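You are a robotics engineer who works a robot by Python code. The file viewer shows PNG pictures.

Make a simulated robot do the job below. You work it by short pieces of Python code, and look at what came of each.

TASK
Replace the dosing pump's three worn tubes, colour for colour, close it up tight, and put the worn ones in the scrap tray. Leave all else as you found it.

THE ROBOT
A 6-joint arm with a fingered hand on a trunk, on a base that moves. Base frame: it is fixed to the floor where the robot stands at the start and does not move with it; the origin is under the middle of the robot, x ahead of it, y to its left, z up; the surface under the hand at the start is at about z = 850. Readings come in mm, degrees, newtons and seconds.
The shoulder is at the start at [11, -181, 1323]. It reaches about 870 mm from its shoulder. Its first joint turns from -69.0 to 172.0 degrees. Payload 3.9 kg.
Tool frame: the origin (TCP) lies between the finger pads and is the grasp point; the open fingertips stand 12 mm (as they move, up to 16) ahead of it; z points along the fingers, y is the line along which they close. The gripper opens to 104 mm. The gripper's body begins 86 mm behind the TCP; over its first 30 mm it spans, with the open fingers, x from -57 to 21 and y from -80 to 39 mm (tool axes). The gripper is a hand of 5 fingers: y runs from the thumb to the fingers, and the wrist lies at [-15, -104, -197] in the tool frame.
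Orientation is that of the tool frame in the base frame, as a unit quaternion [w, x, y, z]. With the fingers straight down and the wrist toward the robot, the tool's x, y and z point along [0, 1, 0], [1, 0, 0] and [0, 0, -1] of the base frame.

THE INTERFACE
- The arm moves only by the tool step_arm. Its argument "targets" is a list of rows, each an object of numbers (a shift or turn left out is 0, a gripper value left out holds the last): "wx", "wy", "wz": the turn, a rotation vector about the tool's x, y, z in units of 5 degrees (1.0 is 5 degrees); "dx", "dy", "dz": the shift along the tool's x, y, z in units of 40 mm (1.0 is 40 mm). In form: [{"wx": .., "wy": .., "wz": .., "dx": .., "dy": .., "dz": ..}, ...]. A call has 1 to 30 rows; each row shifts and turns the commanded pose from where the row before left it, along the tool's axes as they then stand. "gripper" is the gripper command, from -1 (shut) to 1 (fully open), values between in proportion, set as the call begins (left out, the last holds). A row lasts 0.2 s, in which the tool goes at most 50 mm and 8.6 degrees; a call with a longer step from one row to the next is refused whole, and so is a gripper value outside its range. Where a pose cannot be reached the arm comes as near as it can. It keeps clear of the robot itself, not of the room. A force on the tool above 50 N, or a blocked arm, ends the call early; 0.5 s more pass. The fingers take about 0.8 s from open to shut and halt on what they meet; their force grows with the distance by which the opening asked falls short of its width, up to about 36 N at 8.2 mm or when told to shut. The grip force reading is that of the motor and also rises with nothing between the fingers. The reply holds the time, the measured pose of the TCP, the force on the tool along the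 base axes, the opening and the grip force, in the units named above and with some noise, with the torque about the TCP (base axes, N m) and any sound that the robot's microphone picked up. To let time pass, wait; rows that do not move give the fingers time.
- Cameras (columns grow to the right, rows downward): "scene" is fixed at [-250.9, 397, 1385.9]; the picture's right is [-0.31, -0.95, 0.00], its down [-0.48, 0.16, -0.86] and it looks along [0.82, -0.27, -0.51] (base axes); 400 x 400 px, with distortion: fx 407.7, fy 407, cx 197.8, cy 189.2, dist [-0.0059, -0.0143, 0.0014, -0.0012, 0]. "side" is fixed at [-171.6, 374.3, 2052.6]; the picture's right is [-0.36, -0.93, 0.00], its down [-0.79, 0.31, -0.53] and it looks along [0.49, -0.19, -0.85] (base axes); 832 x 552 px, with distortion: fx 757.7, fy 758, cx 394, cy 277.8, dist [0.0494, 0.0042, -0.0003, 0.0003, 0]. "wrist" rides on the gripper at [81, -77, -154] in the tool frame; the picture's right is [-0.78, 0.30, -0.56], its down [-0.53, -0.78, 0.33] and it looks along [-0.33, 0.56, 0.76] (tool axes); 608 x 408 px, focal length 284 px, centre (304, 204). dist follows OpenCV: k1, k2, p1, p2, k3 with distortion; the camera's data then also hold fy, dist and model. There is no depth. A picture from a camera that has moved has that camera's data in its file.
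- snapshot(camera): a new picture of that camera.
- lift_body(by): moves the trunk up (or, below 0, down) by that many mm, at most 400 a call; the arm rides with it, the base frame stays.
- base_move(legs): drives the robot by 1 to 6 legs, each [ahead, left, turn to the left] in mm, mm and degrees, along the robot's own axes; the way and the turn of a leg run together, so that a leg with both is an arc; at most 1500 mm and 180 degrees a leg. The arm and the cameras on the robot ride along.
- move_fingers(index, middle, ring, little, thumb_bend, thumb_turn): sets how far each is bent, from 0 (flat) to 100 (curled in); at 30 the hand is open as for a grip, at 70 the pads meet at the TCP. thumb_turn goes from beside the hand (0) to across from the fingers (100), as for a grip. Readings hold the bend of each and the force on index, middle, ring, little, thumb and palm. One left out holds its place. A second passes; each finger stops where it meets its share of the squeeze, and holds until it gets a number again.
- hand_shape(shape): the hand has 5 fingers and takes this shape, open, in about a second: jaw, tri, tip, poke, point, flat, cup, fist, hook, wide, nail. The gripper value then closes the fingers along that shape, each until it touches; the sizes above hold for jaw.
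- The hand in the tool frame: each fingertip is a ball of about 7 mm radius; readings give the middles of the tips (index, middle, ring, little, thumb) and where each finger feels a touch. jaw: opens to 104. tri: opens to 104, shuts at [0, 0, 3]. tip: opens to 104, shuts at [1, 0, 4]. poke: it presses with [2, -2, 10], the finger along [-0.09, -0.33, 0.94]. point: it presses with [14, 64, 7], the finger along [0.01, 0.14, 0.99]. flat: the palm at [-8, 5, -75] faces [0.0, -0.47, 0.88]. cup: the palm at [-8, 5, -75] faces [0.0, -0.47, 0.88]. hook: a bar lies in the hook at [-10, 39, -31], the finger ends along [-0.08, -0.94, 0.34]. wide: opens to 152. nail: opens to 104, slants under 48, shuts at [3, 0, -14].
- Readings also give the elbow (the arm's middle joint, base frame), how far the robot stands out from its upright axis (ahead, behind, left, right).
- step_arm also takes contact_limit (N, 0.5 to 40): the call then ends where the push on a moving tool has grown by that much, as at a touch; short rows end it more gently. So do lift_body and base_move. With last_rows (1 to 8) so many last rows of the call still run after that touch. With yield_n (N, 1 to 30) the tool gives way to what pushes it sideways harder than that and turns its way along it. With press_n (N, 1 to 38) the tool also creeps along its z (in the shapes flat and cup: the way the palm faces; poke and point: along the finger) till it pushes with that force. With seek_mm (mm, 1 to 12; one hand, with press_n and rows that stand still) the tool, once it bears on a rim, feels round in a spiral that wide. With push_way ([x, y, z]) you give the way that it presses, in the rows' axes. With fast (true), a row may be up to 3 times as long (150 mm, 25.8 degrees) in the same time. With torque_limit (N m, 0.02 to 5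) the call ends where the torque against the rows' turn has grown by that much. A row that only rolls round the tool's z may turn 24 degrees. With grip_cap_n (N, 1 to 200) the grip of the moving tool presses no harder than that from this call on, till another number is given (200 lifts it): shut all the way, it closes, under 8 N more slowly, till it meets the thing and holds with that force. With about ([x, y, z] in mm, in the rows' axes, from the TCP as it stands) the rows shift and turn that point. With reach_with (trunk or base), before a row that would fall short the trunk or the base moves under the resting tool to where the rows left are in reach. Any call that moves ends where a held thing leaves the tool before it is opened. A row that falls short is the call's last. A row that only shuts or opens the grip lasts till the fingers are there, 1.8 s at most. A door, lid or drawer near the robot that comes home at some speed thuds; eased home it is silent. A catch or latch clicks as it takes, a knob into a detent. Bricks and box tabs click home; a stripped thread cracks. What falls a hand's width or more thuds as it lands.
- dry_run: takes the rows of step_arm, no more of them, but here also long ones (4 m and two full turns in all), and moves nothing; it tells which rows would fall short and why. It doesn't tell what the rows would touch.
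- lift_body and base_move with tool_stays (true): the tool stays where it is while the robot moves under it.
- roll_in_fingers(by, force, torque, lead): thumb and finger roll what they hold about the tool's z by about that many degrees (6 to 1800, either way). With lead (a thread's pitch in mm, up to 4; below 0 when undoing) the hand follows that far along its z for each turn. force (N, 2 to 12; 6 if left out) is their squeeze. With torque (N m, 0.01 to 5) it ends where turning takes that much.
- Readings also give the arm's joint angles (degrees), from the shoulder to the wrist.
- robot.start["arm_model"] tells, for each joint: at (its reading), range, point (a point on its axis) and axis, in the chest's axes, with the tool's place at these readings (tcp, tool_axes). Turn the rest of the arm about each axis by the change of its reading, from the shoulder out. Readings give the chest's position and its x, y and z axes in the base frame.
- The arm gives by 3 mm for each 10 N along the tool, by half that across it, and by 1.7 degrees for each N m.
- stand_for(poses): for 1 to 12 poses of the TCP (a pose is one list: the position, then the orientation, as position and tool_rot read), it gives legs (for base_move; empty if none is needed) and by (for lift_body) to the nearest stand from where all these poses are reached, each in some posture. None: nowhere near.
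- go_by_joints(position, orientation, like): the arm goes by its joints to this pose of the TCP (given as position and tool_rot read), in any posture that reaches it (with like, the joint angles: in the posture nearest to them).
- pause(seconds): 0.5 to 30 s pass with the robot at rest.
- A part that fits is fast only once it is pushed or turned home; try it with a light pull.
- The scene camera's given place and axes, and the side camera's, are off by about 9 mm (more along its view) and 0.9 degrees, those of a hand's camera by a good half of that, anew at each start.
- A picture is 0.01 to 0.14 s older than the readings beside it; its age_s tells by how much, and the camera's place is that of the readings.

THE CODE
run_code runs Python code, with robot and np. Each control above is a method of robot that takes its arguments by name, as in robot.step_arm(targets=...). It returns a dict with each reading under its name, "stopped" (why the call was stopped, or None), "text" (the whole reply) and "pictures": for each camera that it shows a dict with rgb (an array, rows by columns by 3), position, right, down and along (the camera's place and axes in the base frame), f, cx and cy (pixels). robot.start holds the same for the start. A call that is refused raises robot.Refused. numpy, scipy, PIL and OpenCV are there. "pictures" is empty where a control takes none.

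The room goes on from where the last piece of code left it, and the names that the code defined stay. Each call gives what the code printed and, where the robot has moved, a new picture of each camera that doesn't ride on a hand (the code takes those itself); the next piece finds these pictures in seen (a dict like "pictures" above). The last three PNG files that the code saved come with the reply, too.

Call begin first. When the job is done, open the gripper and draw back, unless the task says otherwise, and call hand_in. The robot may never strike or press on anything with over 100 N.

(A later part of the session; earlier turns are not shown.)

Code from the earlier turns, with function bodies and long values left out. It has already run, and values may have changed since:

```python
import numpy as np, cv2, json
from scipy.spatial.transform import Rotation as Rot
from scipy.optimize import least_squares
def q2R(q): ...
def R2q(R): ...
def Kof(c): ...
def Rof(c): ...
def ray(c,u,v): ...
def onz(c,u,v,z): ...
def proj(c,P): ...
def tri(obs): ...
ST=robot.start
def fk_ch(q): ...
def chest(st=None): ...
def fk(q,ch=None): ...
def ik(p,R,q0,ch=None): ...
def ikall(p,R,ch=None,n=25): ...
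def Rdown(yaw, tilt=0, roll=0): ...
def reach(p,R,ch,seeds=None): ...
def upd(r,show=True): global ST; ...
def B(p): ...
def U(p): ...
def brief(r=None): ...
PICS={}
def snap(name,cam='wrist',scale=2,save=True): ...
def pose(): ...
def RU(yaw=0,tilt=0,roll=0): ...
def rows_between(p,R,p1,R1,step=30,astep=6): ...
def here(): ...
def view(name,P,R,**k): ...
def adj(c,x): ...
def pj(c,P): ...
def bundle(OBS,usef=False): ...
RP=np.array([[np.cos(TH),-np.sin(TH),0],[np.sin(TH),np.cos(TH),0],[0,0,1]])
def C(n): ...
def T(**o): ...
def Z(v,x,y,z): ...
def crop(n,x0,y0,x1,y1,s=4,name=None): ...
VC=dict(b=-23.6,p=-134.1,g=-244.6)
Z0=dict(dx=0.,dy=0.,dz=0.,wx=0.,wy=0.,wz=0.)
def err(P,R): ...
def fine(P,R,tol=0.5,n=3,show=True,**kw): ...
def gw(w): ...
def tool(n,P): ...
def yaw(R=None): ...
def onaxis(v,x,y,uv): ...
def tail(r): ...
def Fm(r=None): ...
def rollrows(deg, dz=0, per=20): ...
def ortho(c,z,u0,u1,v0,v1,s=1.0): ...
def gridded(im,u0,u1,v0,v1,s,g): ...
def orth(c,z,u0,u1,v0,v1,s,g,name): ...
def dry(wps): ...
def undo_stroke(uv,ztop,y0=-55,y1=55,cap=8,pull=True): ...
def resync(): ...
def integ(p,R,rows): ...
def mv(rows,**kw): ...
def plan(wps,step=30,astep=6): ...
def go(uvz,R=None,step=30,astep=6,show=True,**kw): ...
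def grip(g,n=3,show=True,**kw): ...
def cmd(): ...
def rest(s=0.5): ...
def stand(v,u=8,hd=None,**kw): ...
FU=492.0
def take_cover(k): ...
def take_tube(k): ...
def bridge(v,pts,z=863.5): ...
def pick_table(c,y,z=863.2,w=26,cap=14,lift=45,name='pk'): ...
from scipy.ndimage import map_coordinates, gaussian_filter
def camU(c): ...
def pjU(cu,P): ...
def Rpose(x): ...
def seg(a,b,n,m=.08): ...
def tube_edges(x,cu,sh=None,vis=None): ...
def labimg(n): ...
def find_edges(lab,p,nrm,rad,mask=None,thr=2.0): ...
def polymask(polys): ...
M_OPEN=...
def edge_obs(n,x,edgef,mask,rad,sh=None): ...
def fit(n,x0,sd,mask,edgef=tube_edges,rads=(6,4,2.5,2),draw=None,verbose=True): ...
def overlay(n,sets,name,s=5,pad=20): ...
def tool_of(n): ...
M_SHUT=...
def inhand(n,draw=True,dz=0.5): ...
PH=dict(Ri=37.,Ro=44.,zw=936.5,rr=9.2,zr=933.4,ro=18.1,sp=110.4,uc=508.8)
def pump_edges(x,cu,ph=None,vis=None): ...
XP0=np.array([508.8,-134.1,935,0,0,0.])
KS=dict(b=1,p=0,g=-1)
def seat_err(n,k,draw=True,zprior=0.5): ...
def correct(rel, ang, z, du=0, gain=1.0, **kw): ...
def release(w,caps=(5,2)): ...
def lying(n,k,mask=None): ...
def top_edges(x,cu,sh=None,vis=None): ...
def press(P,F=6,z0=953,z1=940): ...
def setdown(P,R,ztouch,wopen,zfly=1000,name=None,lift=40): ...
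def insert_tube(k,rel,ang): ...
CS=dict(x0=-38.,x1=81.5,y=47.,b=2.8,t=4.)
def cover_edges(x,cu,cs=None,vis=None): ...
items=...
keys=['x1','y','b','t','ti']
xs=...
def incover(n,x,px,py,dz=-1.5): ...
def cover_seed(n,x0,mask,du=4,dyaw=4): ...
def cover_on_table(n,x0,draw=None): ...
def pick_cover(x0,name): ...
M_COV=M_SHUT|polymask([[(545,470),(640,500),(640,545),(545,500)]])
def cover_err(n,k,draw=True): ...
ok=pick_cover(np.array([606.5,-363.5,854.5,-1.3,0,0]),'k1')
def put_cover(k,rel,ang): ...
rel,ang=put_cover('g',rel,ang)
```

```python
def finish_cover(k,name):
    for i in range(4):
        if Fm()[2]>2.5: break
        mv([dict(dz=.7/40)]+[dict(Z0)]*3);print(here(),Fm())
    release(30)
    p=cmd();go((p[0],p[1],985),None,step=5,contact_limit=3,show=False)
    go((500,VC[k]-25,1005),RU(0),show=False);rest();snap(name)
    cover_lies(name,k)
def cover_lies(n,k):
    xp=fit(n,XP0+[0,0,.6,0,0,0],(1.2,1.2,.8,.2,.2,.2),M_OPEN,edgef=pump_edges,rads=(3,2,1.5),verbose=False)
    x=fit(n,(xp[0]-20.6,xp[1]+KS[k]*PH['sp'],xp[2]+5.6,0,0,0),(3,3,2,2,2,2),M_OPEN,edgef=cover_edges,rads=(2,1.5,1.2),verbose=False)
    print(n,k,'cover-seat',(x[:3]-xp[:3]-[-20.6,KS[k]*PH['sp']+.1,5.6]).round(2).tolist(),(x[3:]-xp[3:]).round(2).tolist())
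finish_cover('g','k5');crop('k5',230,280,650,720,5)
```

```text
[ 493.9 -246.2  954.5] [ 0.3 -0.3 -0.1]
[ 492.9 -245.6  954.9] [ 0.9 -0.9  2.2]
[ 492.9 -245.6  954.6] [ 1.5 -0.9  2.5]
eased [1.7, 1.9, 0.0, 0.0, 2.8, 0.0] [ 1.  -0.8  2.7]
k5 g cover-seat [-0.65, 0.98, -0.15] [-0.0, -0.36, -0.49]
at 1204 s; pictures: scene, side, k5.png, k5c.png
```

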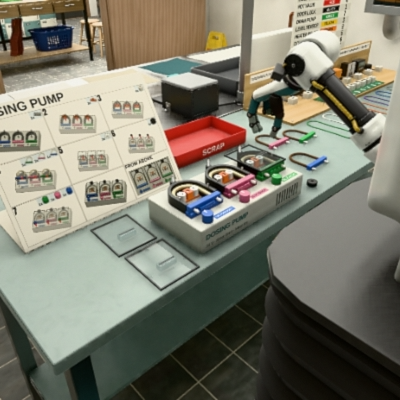

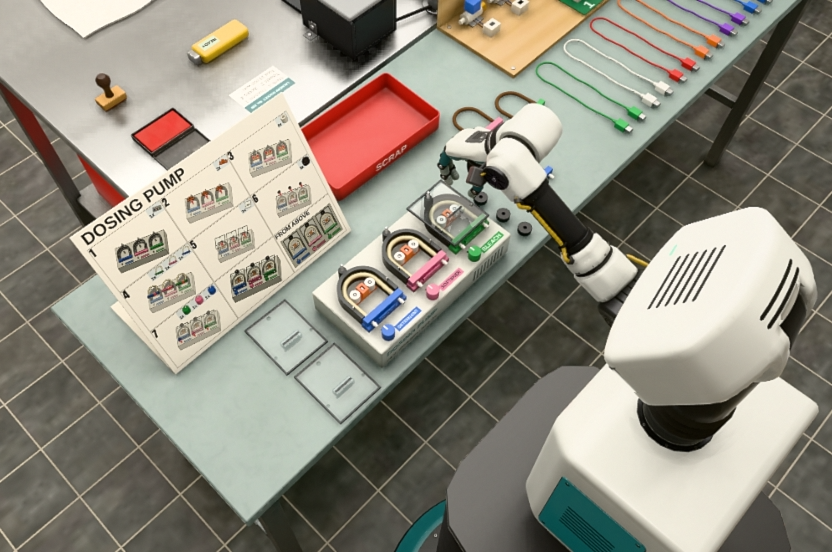

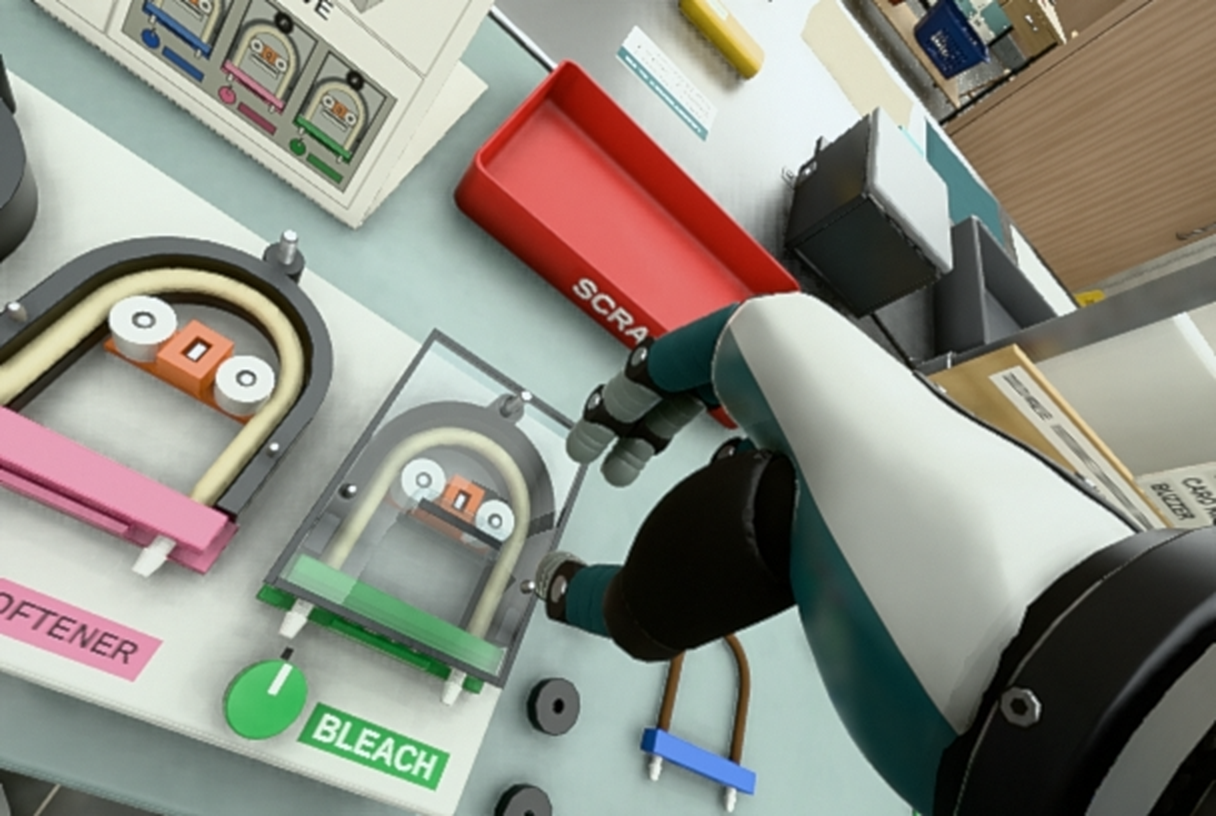

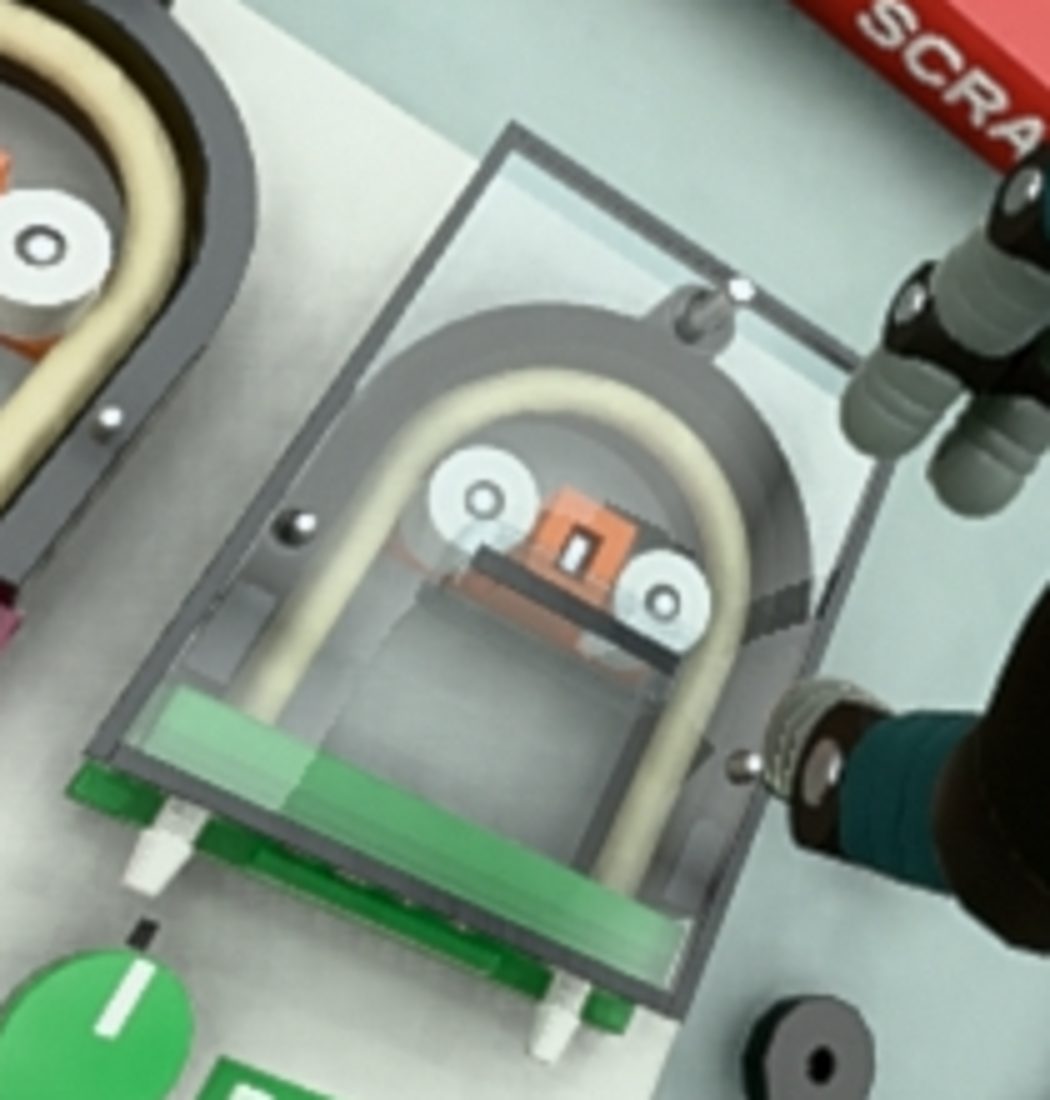

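```python
print(here(), cmd())
```

```text
[ 500.1 -269.5 1004.7] [ 500.1 -269.7 1005. ]
at 1204 s; pictures: none, as the robot has not moved
```

```python
stand(362)
print(dry([((492,105,1000),RU(0)),((440,81,975),RU(0))]))
```

```text
base [  8.8 366.    0. ] 0.1 tcp [ 502.7   37.4 1003.8] -0.0 None
every row is in reach
at 1207 s; pictures: scene, side
```

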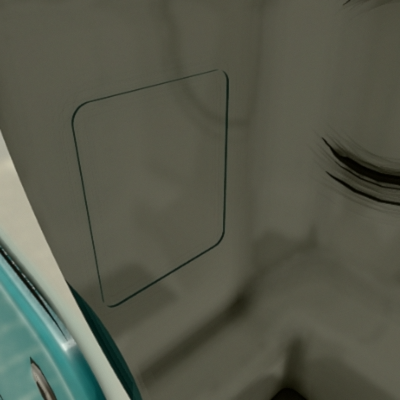

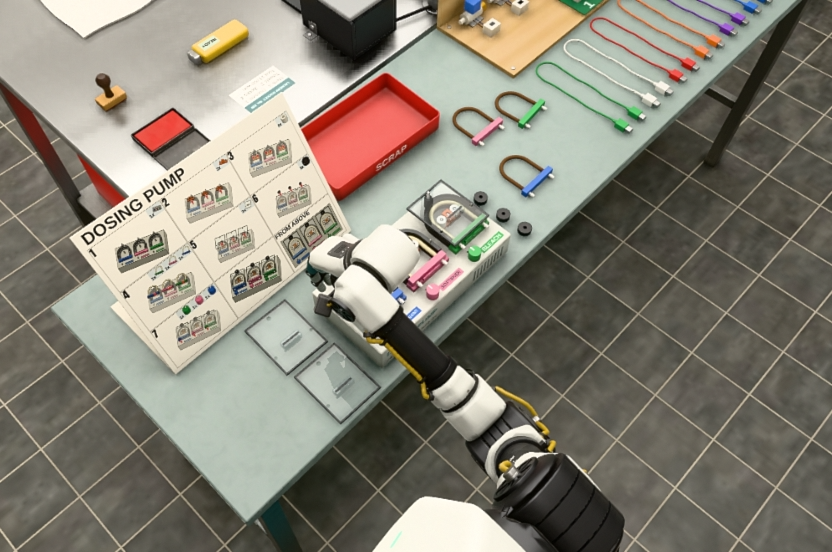

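```python
go((492,105,1000),RU(0),show=False)
go((470,105,960),RU(0),show=False)
print(dry([((423.5,106.3,960),RU(0)),((430.5,81,925),RU(0)),((424,106.3,868),RU(-1.3))]))
ok=pick_cover(np.array([420.5,106.3,854.4,-1.3,0,0]),'cp');print(ok);brief();rest();snap('cp2')
```

```text
every row is in reach
cp fit [419.66, 106.77, 854.53, -1.3, -0.01, -0.07] n 192 med 0.05 sd [0.07, 0.07, 0.24, 0.08, 0.14, 0.17]
t 1219.2 uvz [421.8 104.8 870.5] F [1.2 0.4 0.4] T [0.0, -0.04, -0.01] w 7.0 gf 12.3 ff [5.6, 7.0, 0.0, 0.0, 12.5, 0.0] stop None
  tips [[8.5, 11.3, 3.1], [-8.9, 10.0, 4.3], [-25.5, -7.0, -61.6], [-35.6, -7.3, -68.9], [-0.7, -13.8, 2.7]] [[9.1, 6.2, 3.9], [-9.3, 5.8, 4.3], None, None, [0.4, -8.6, 2.5]]
True
t 1220.8 uvz [422.  104.5 900.1] F [-0.3  0.9  0. ] T [0.0, 0.0, 0.02] w 6.9 gf 11.8 ff [5.7, 6.5, 0.0, 0.0, 12.3, 0.0] stop None
at 1221 s; pictures: scene, side, fcp.png, cp2.png
```

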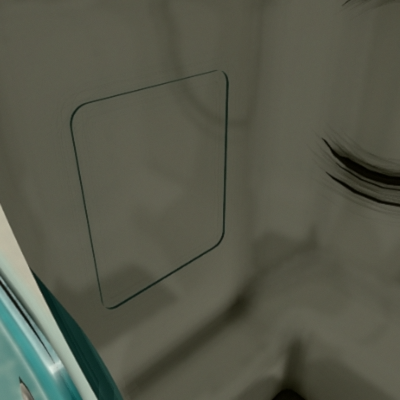

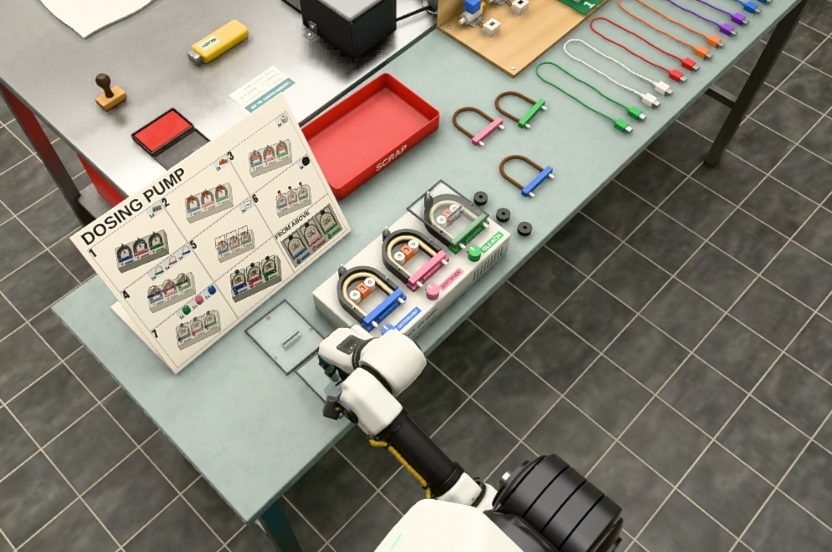

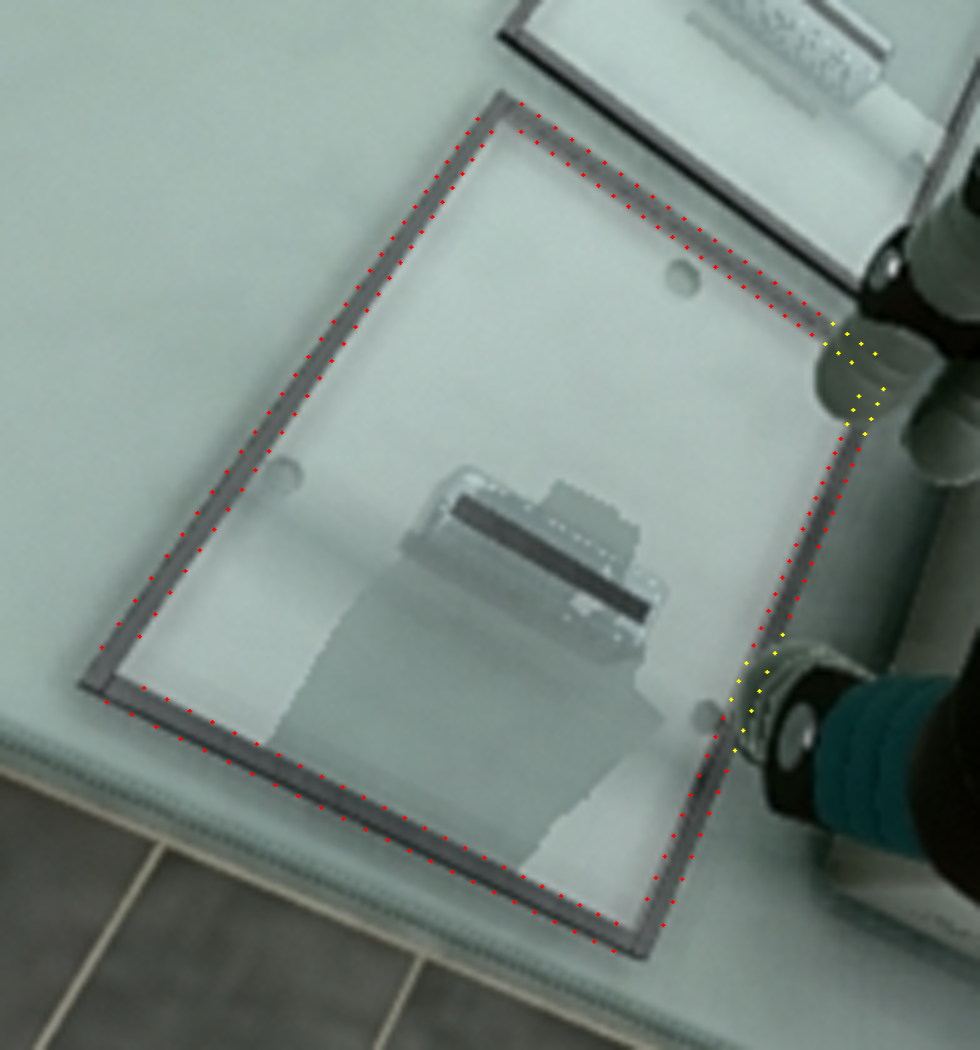

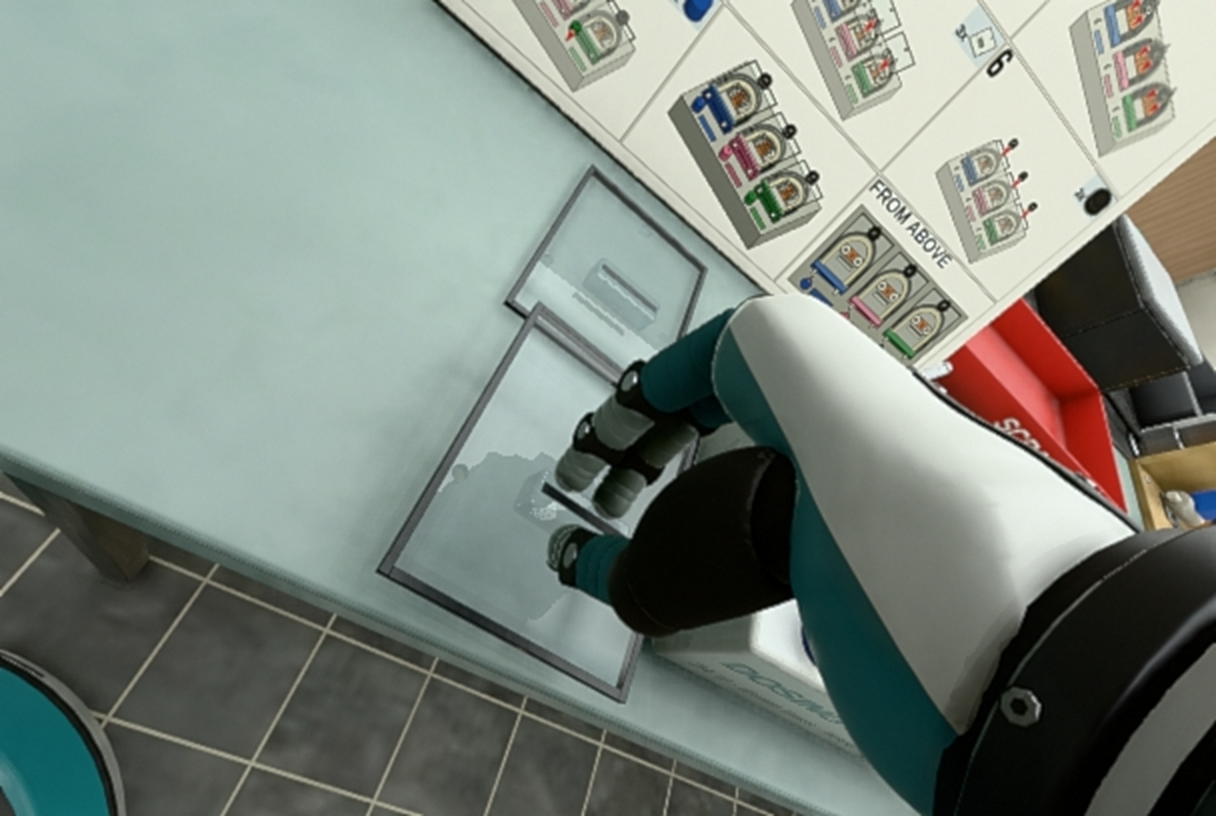

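```python
print(dry([((440,105,960),RU(0)),((492,105,1000),RU(0)),((FU,VC['p'],1000),RU(0)),((FU,VC['p'],950),RU(0))]))
go((440,105,960),RU(0),step=15,show=False)
go((492,105,1000),RU(0),step=15,show=False)
go((FU,VC['p'],1000),RU(0),step=20)
go((FU,VC['p'],980),RU(0),step=5,contact_limit=3);rest();snap('k2')
rel,ang=cover_err('k2','p')
```

```text
every row is in reach
t 1228.3 uvz [ 490.9 -135.1  997.6] F [0.4 0.2 0.3] T [-0.03, 0.03, 0.0] w 6.5 gf 12.3 ff [5.1, 7.1, 0.0, 0.0, 12.3, 0.0] stop None
t 1229.5 uvz [ 492.3 -133.7  980.6] F [-0.1  0.5 -1.1] T [0.01, -0.02, -0.04] w 6.5 gf 11.7 ff [5.2, 7.0, 0.0, 0.1, 12.3, 0.0] stop None
k2 cover-seat [-2.49, 2.26, 23.12] ypr [-1.12, 1.18, 1.54] | pump [-0.9 -0.5  2.6 -0.1  0.1 -0.4] cover-tcp [ -6.    2.1 -15.4] stud dv 0.87
at 1230 s; pictures: scene, side, k2.png, fk2.png
```

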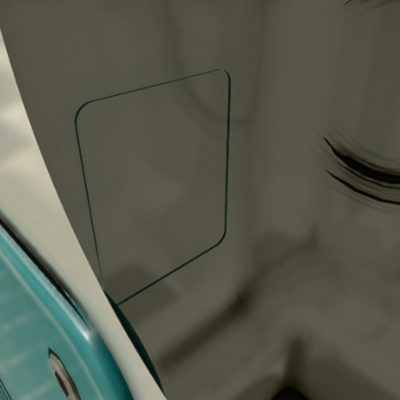

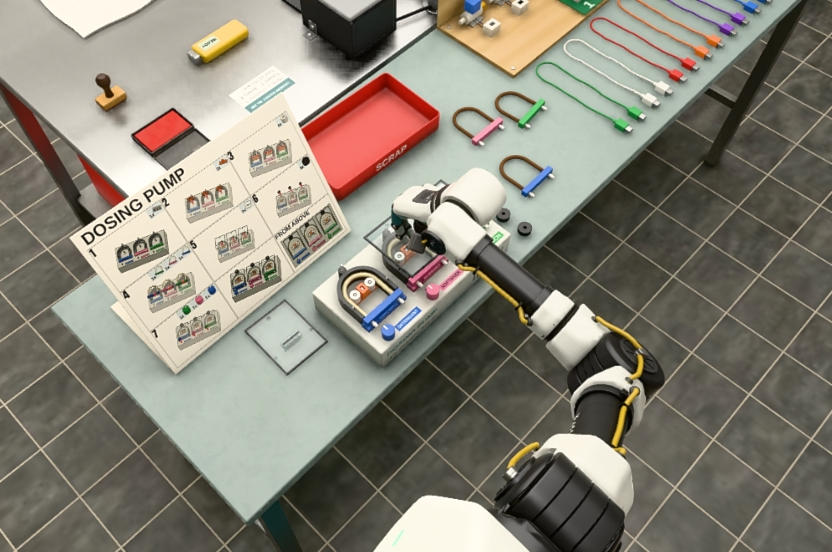

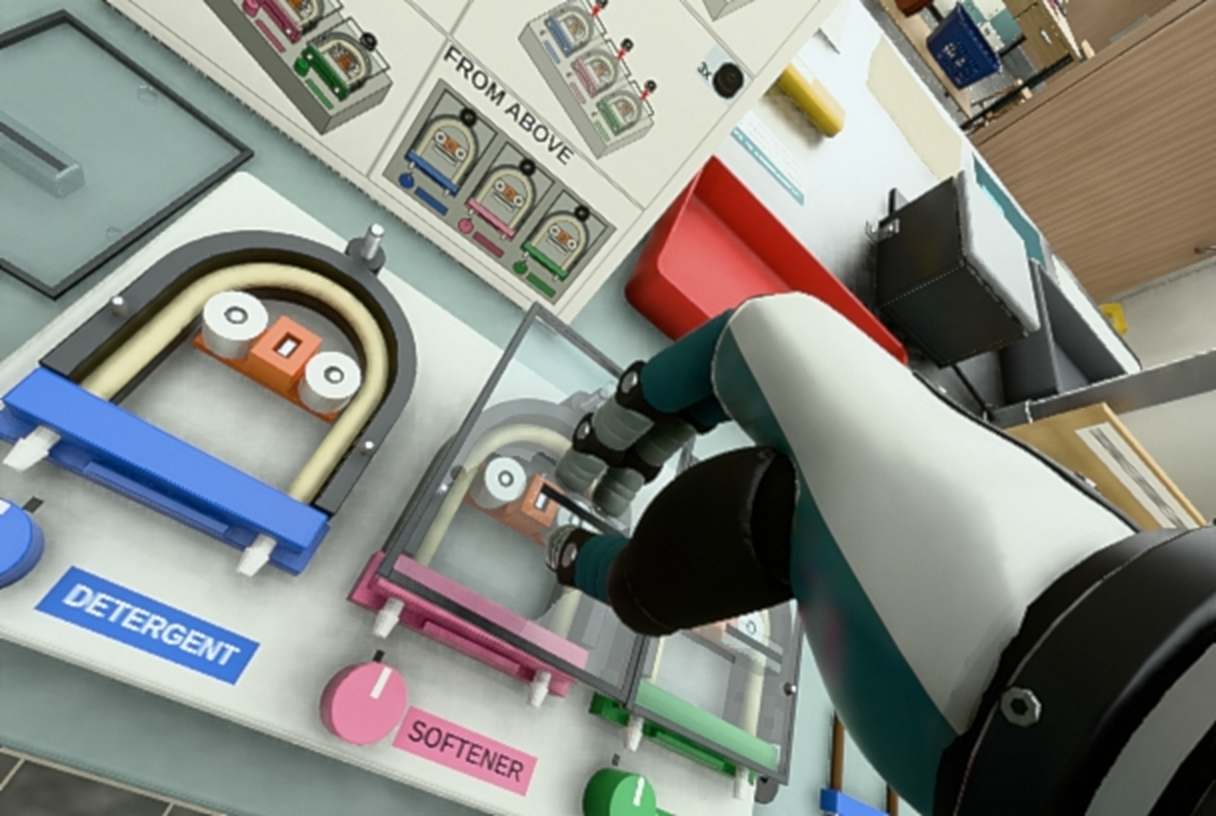

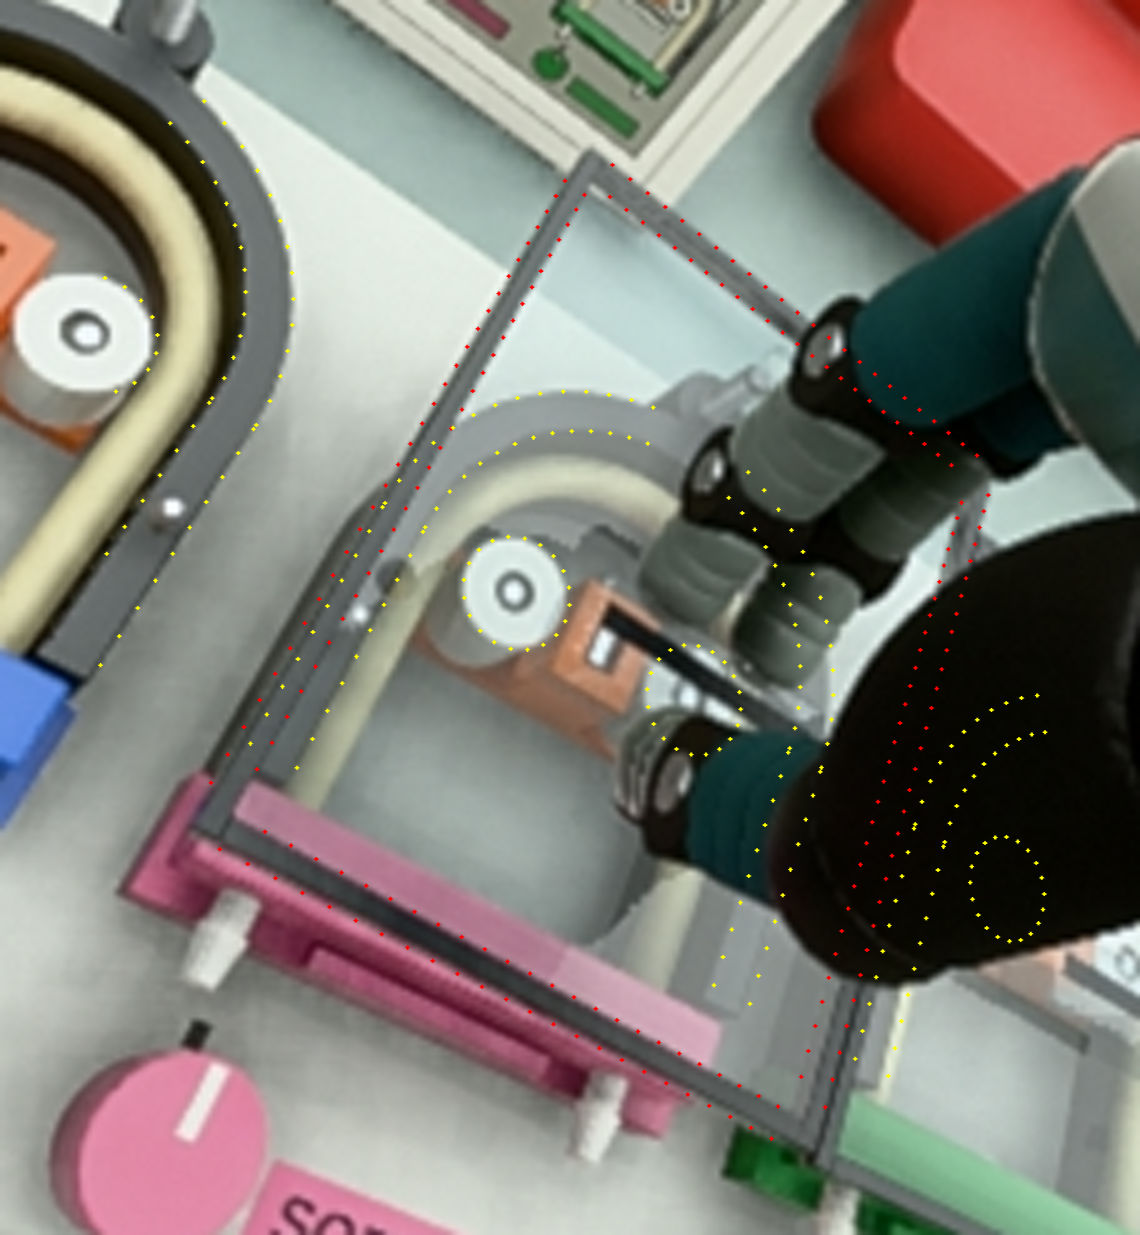

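```python
rel,ang=put_cover('p',rel,ang);brief();snap('k4')
```

```text
k3 cover-seat [-1.07, -1.61, 21.62] ypr [-0.03, 0.97, 0.08] | pump [ 1.1 -1.   1.1  0.1  0.1  0. ] cover-tcp [ -6.8   1.  -14.2] stud dv -1.65
k3 cover-seat [0.08, 0.45, 18.49] ypr [0.25, 0.5, -0.0] | pump [ 0.4 -1.9  0.8  0.2  0.2  0.1] cover-tcp [ -6.5   0.9 -15.3] stud dv 0.75
k3 cover-seat [1.02, -0.03, 19.56] ypr [0.43, 0.64, 0.47] | pump [-0.5 -0.6  1.2 -0.   0.1 -0.5] cover-tcp [ -6.3   1.2 -15.1] stud dv 0.51
k3 cover-seat [-0.57, 0.68, 21.26] ypr [-0.24, 0.6, -0.08] | pump [ 0.6 -0.6  0.9  0.3  0.2  0.2] cover-tcp [ -6.2   1.2 -15. ] stud dv 0.37
[ 493.  -136.2  969. ] [ 1.1 -0.  -0.8] False
k4 cover-seat [-1.11, -0.28, 12.21] ypr [-0.39, 0.4, -0.16] | pump [-0.4  0.4  1.1  0.2  0.2  0.1] cover-tcp [ -6.4   1.  -15.2] stud dv -0.77
[ 494.9 -135.   965.4] [ 0.3  0.2 -0.5] False
k4 cover-seat [-0.01, -0.3, 8.23] ypr [-0.47, 0.76, -0.36] | pump [ 0.  -1.1  0.9  0.2  0.2  0.2] cover-tcp [ -6.5   1.3 -15.1] stud dv -0.88
[ 495.  -136.9  957.2] [-0.3  0.8  1.1] True
k4 cover-seat [0.21, -0.52, 0.06] ypr [-0.36, 0.08, -0.48] | pump [-1.2  0.5 -0.   0.   0.1  0.1] cover-tcp [ -6.7   1.4 -15.4] stud dv -0.97
t 1244.7 uvz [ 495.  -136.9  957.2] F [-0.6  0.7  0.8] T [-0.02, -0.04, -0.01] w 6.4 gf 11.9 ff [5.4, 7.2, 0.0, 0.1, 12.7, 0.1] stop None
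at 1245 s; pictures: scene, side, fk4.png, k4.png
```

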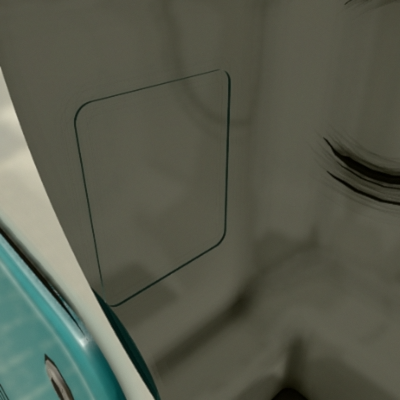

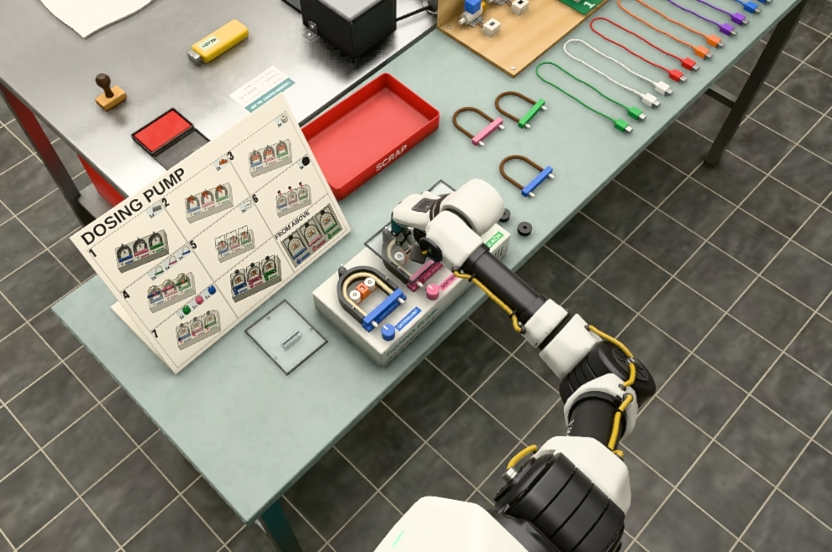

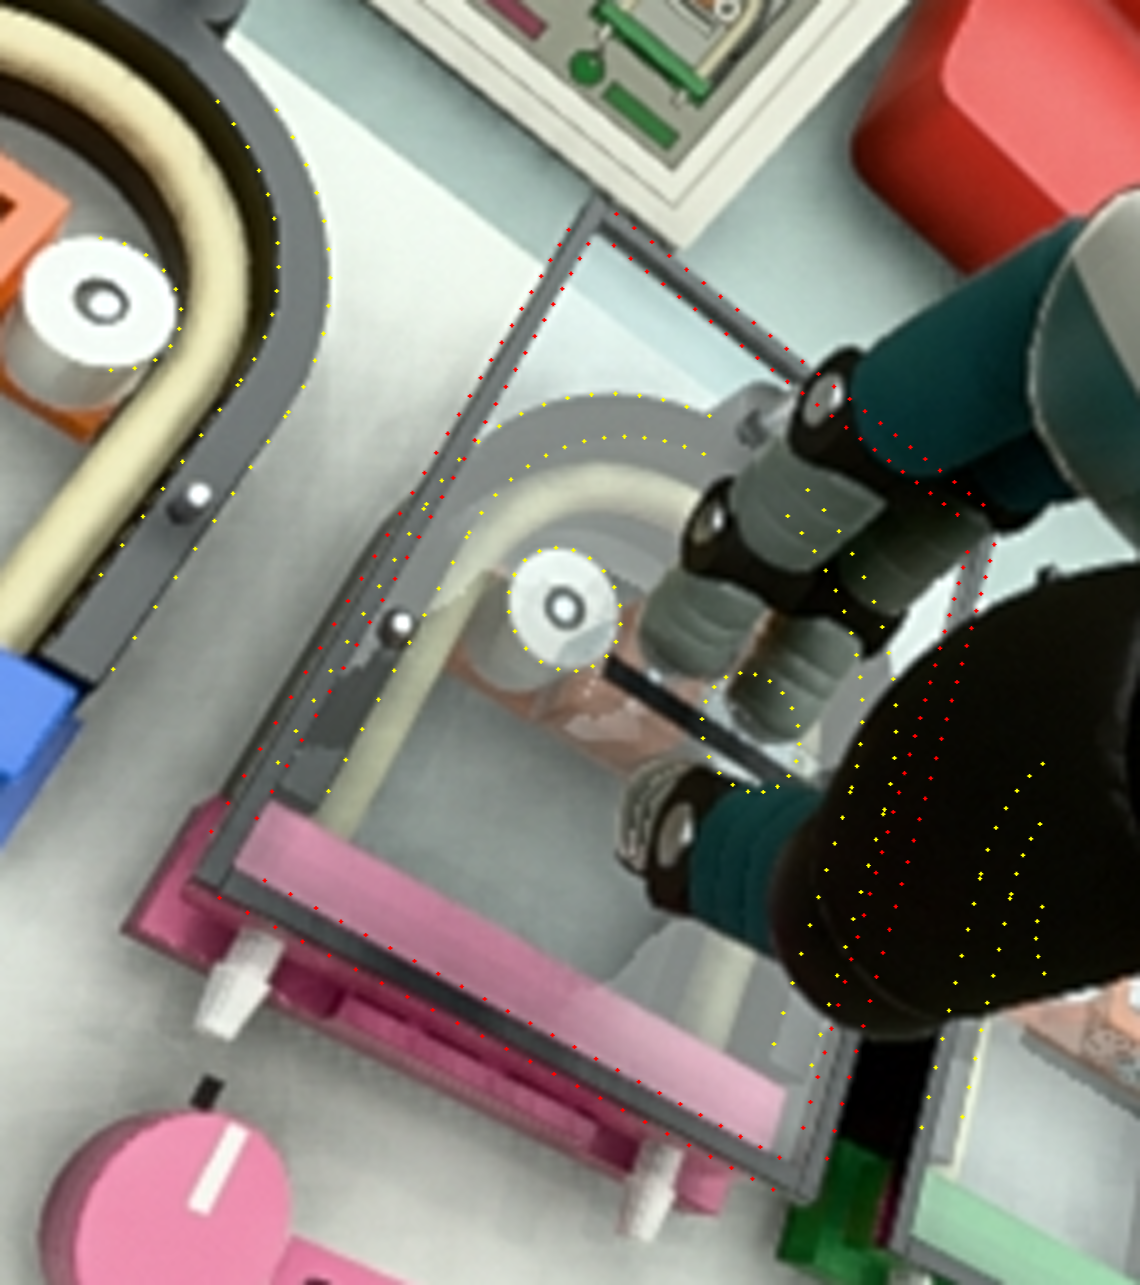

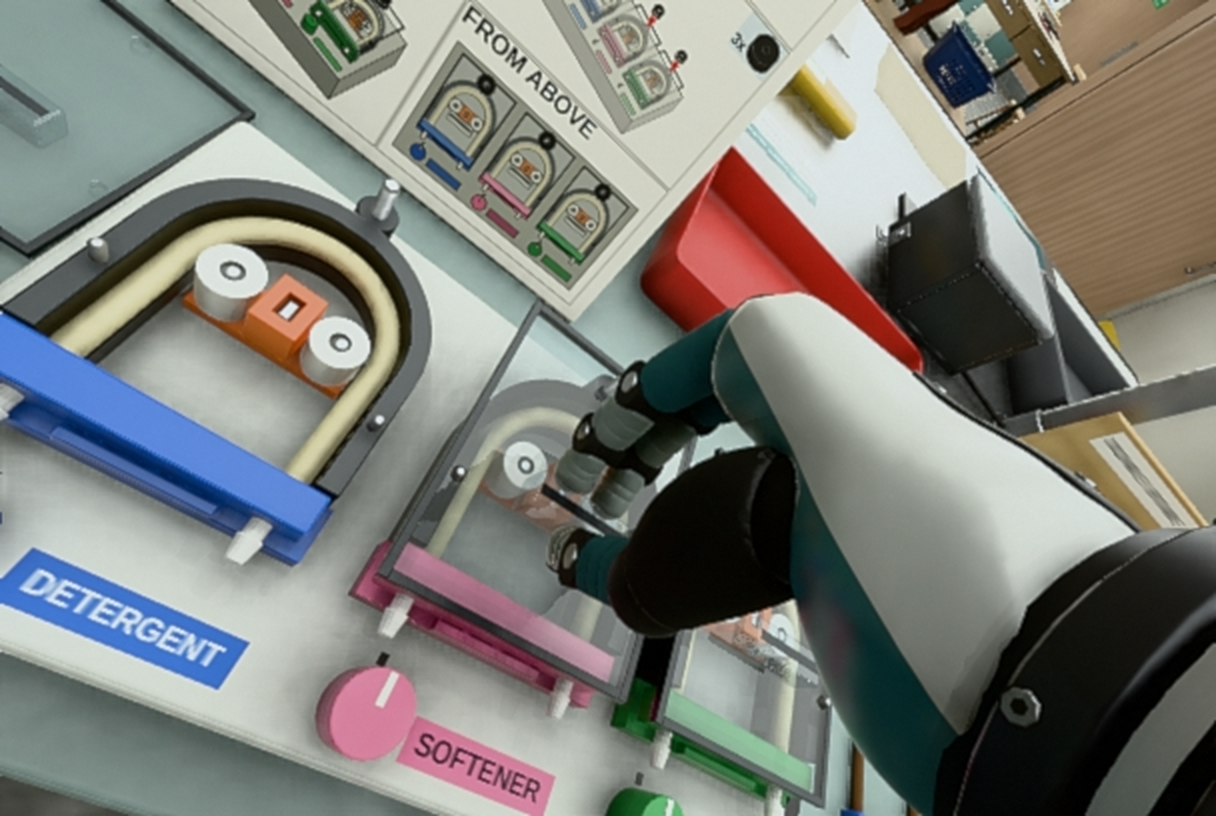

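```python
finish_cover('p','cpz');crop('cpz',330,280,760,760,2.5)
```

```text
[ 494.9 -137.   957.1] [-0.2  0.2  0.6]
[ 495.1 -136.7  957. ] [ 0.1 -0.1  1.7]
[ 495.3 -136.7  956.8] [-0.2 -0.1  3.1]
eased [1.8, 3.0, 0.1, 0.1, 4.5, 0.0] [-0.1 -0.7  3.5]
cpz p cover-seat [0.28, -0.2, -0.08] [0.03, -0.35, -0.36]
Traceback (most recent call last):
  File "code85", line 1, in <module>
    finish_cover('p','cpz');crop('cpz',330,280,760,760,2.5)
                            ~~~~^^^^^^^^^^^^^^^^^^^^^^^^^^^
  File "code13", line 23, in crop
    im=Image.fromarray(PICS[n]['rgb']).crop((x0//2,y0//2,x1//2,y1//2));im.resize((im.width*s,im.height*s),Image.BICUBIC).save((name or n+'c')+'.png')
                                                                       ~~~~~~~~~^^^^^^^^^^^^^^^^^^^^^^^^^^^^^^^^^^^^^^^^
TypeError: 'float' object cannot be interpreted as an integer
at 1254 s; pictures: scene, side, cpz.png
```

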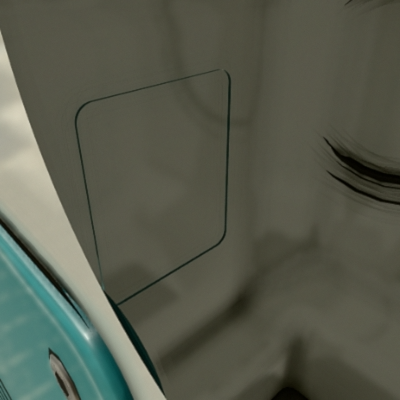

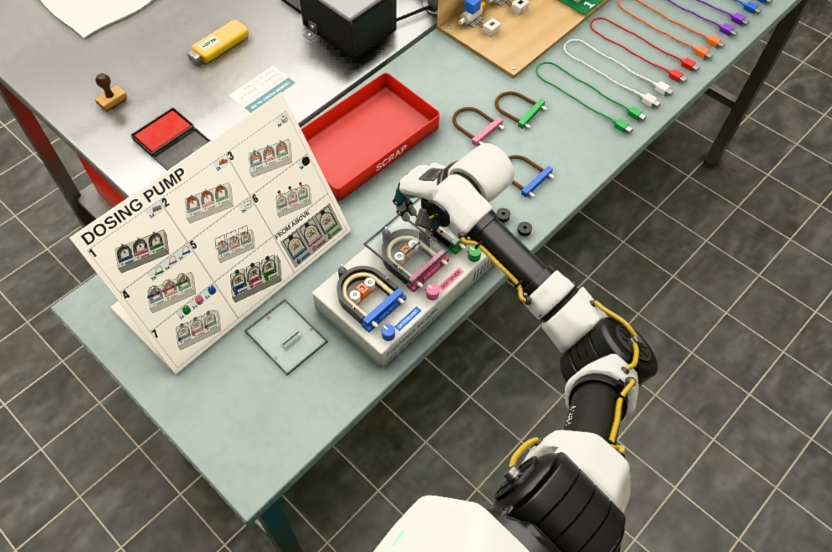

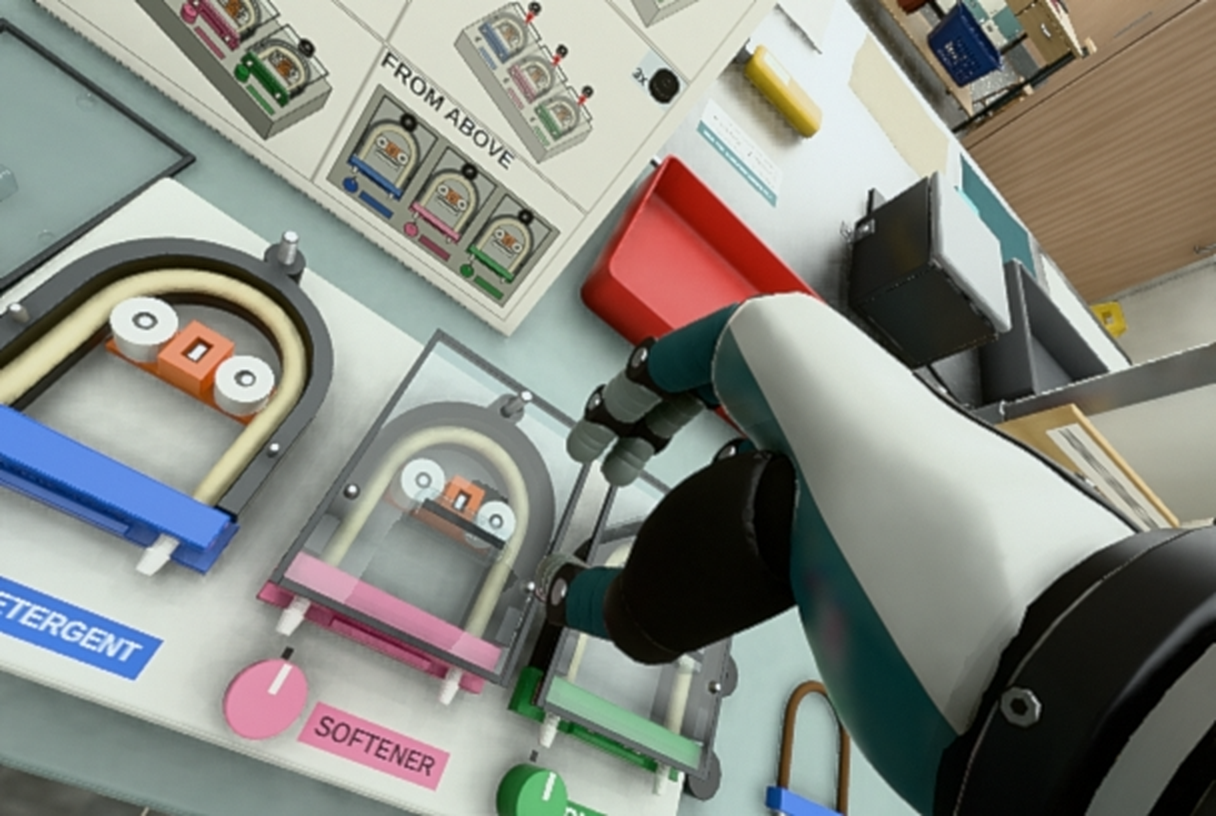

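```python
print(dry([((520,105,1005),RU(0)),((554,108,1005),RU(0)),((561,84,925),RU(0)),((554.6,108,868),RU(-2))]))
go((520,105,1005),RU(0),show=False)
go((550,105,960),RU(0),show=False,step=15)
ok=pick_cover(np.array([551,108.7,854.4,-1.9,0,0]),'cb');print(ok);brief();rest();snap('cb2')
```

```text
every row is in reach
cb fit [548.86, 109.53, 854.61, -2.0, -0.03, -0.03] n 197 med 0.09 sd [0.07, 0.06, 0.23, 0.08, 0.14, 0.17]
t 1266.9 uvz [554.9 108.1 868.1] F [ 0.5 -0.6 -0.4] T [-0.0, -0.01, -0.02] w 9.1 gf 11.7 ff [5.9, 4.9, 0.0, 0.1, 10.9, 0.0] stop None
  tips [[8.6, 9.9, 3.7], [-8.3, 9.7, 3.9], [-25.2, -6.6, -62.0], [-36.2, -8.1, -67.1], [0.2, -14.0, 3.0]] [[8.7, 5.0, 4.5], [-8.9, 5.0, 4.4], None, None, [0.4, -9.0, 3.2]]
True
t 1268.6 uvz [555.  108.  899.5] F [-0.6  0.4 -0.7] T [0.01, -0.0, 0.03] w 9.1 gf 12.2 ff [5.9, 4.9, 0.0, 0.0, 10.9, 0.1] stop None
at 1269 s; pictures: scene, side, fcb.png, cb2.png
```

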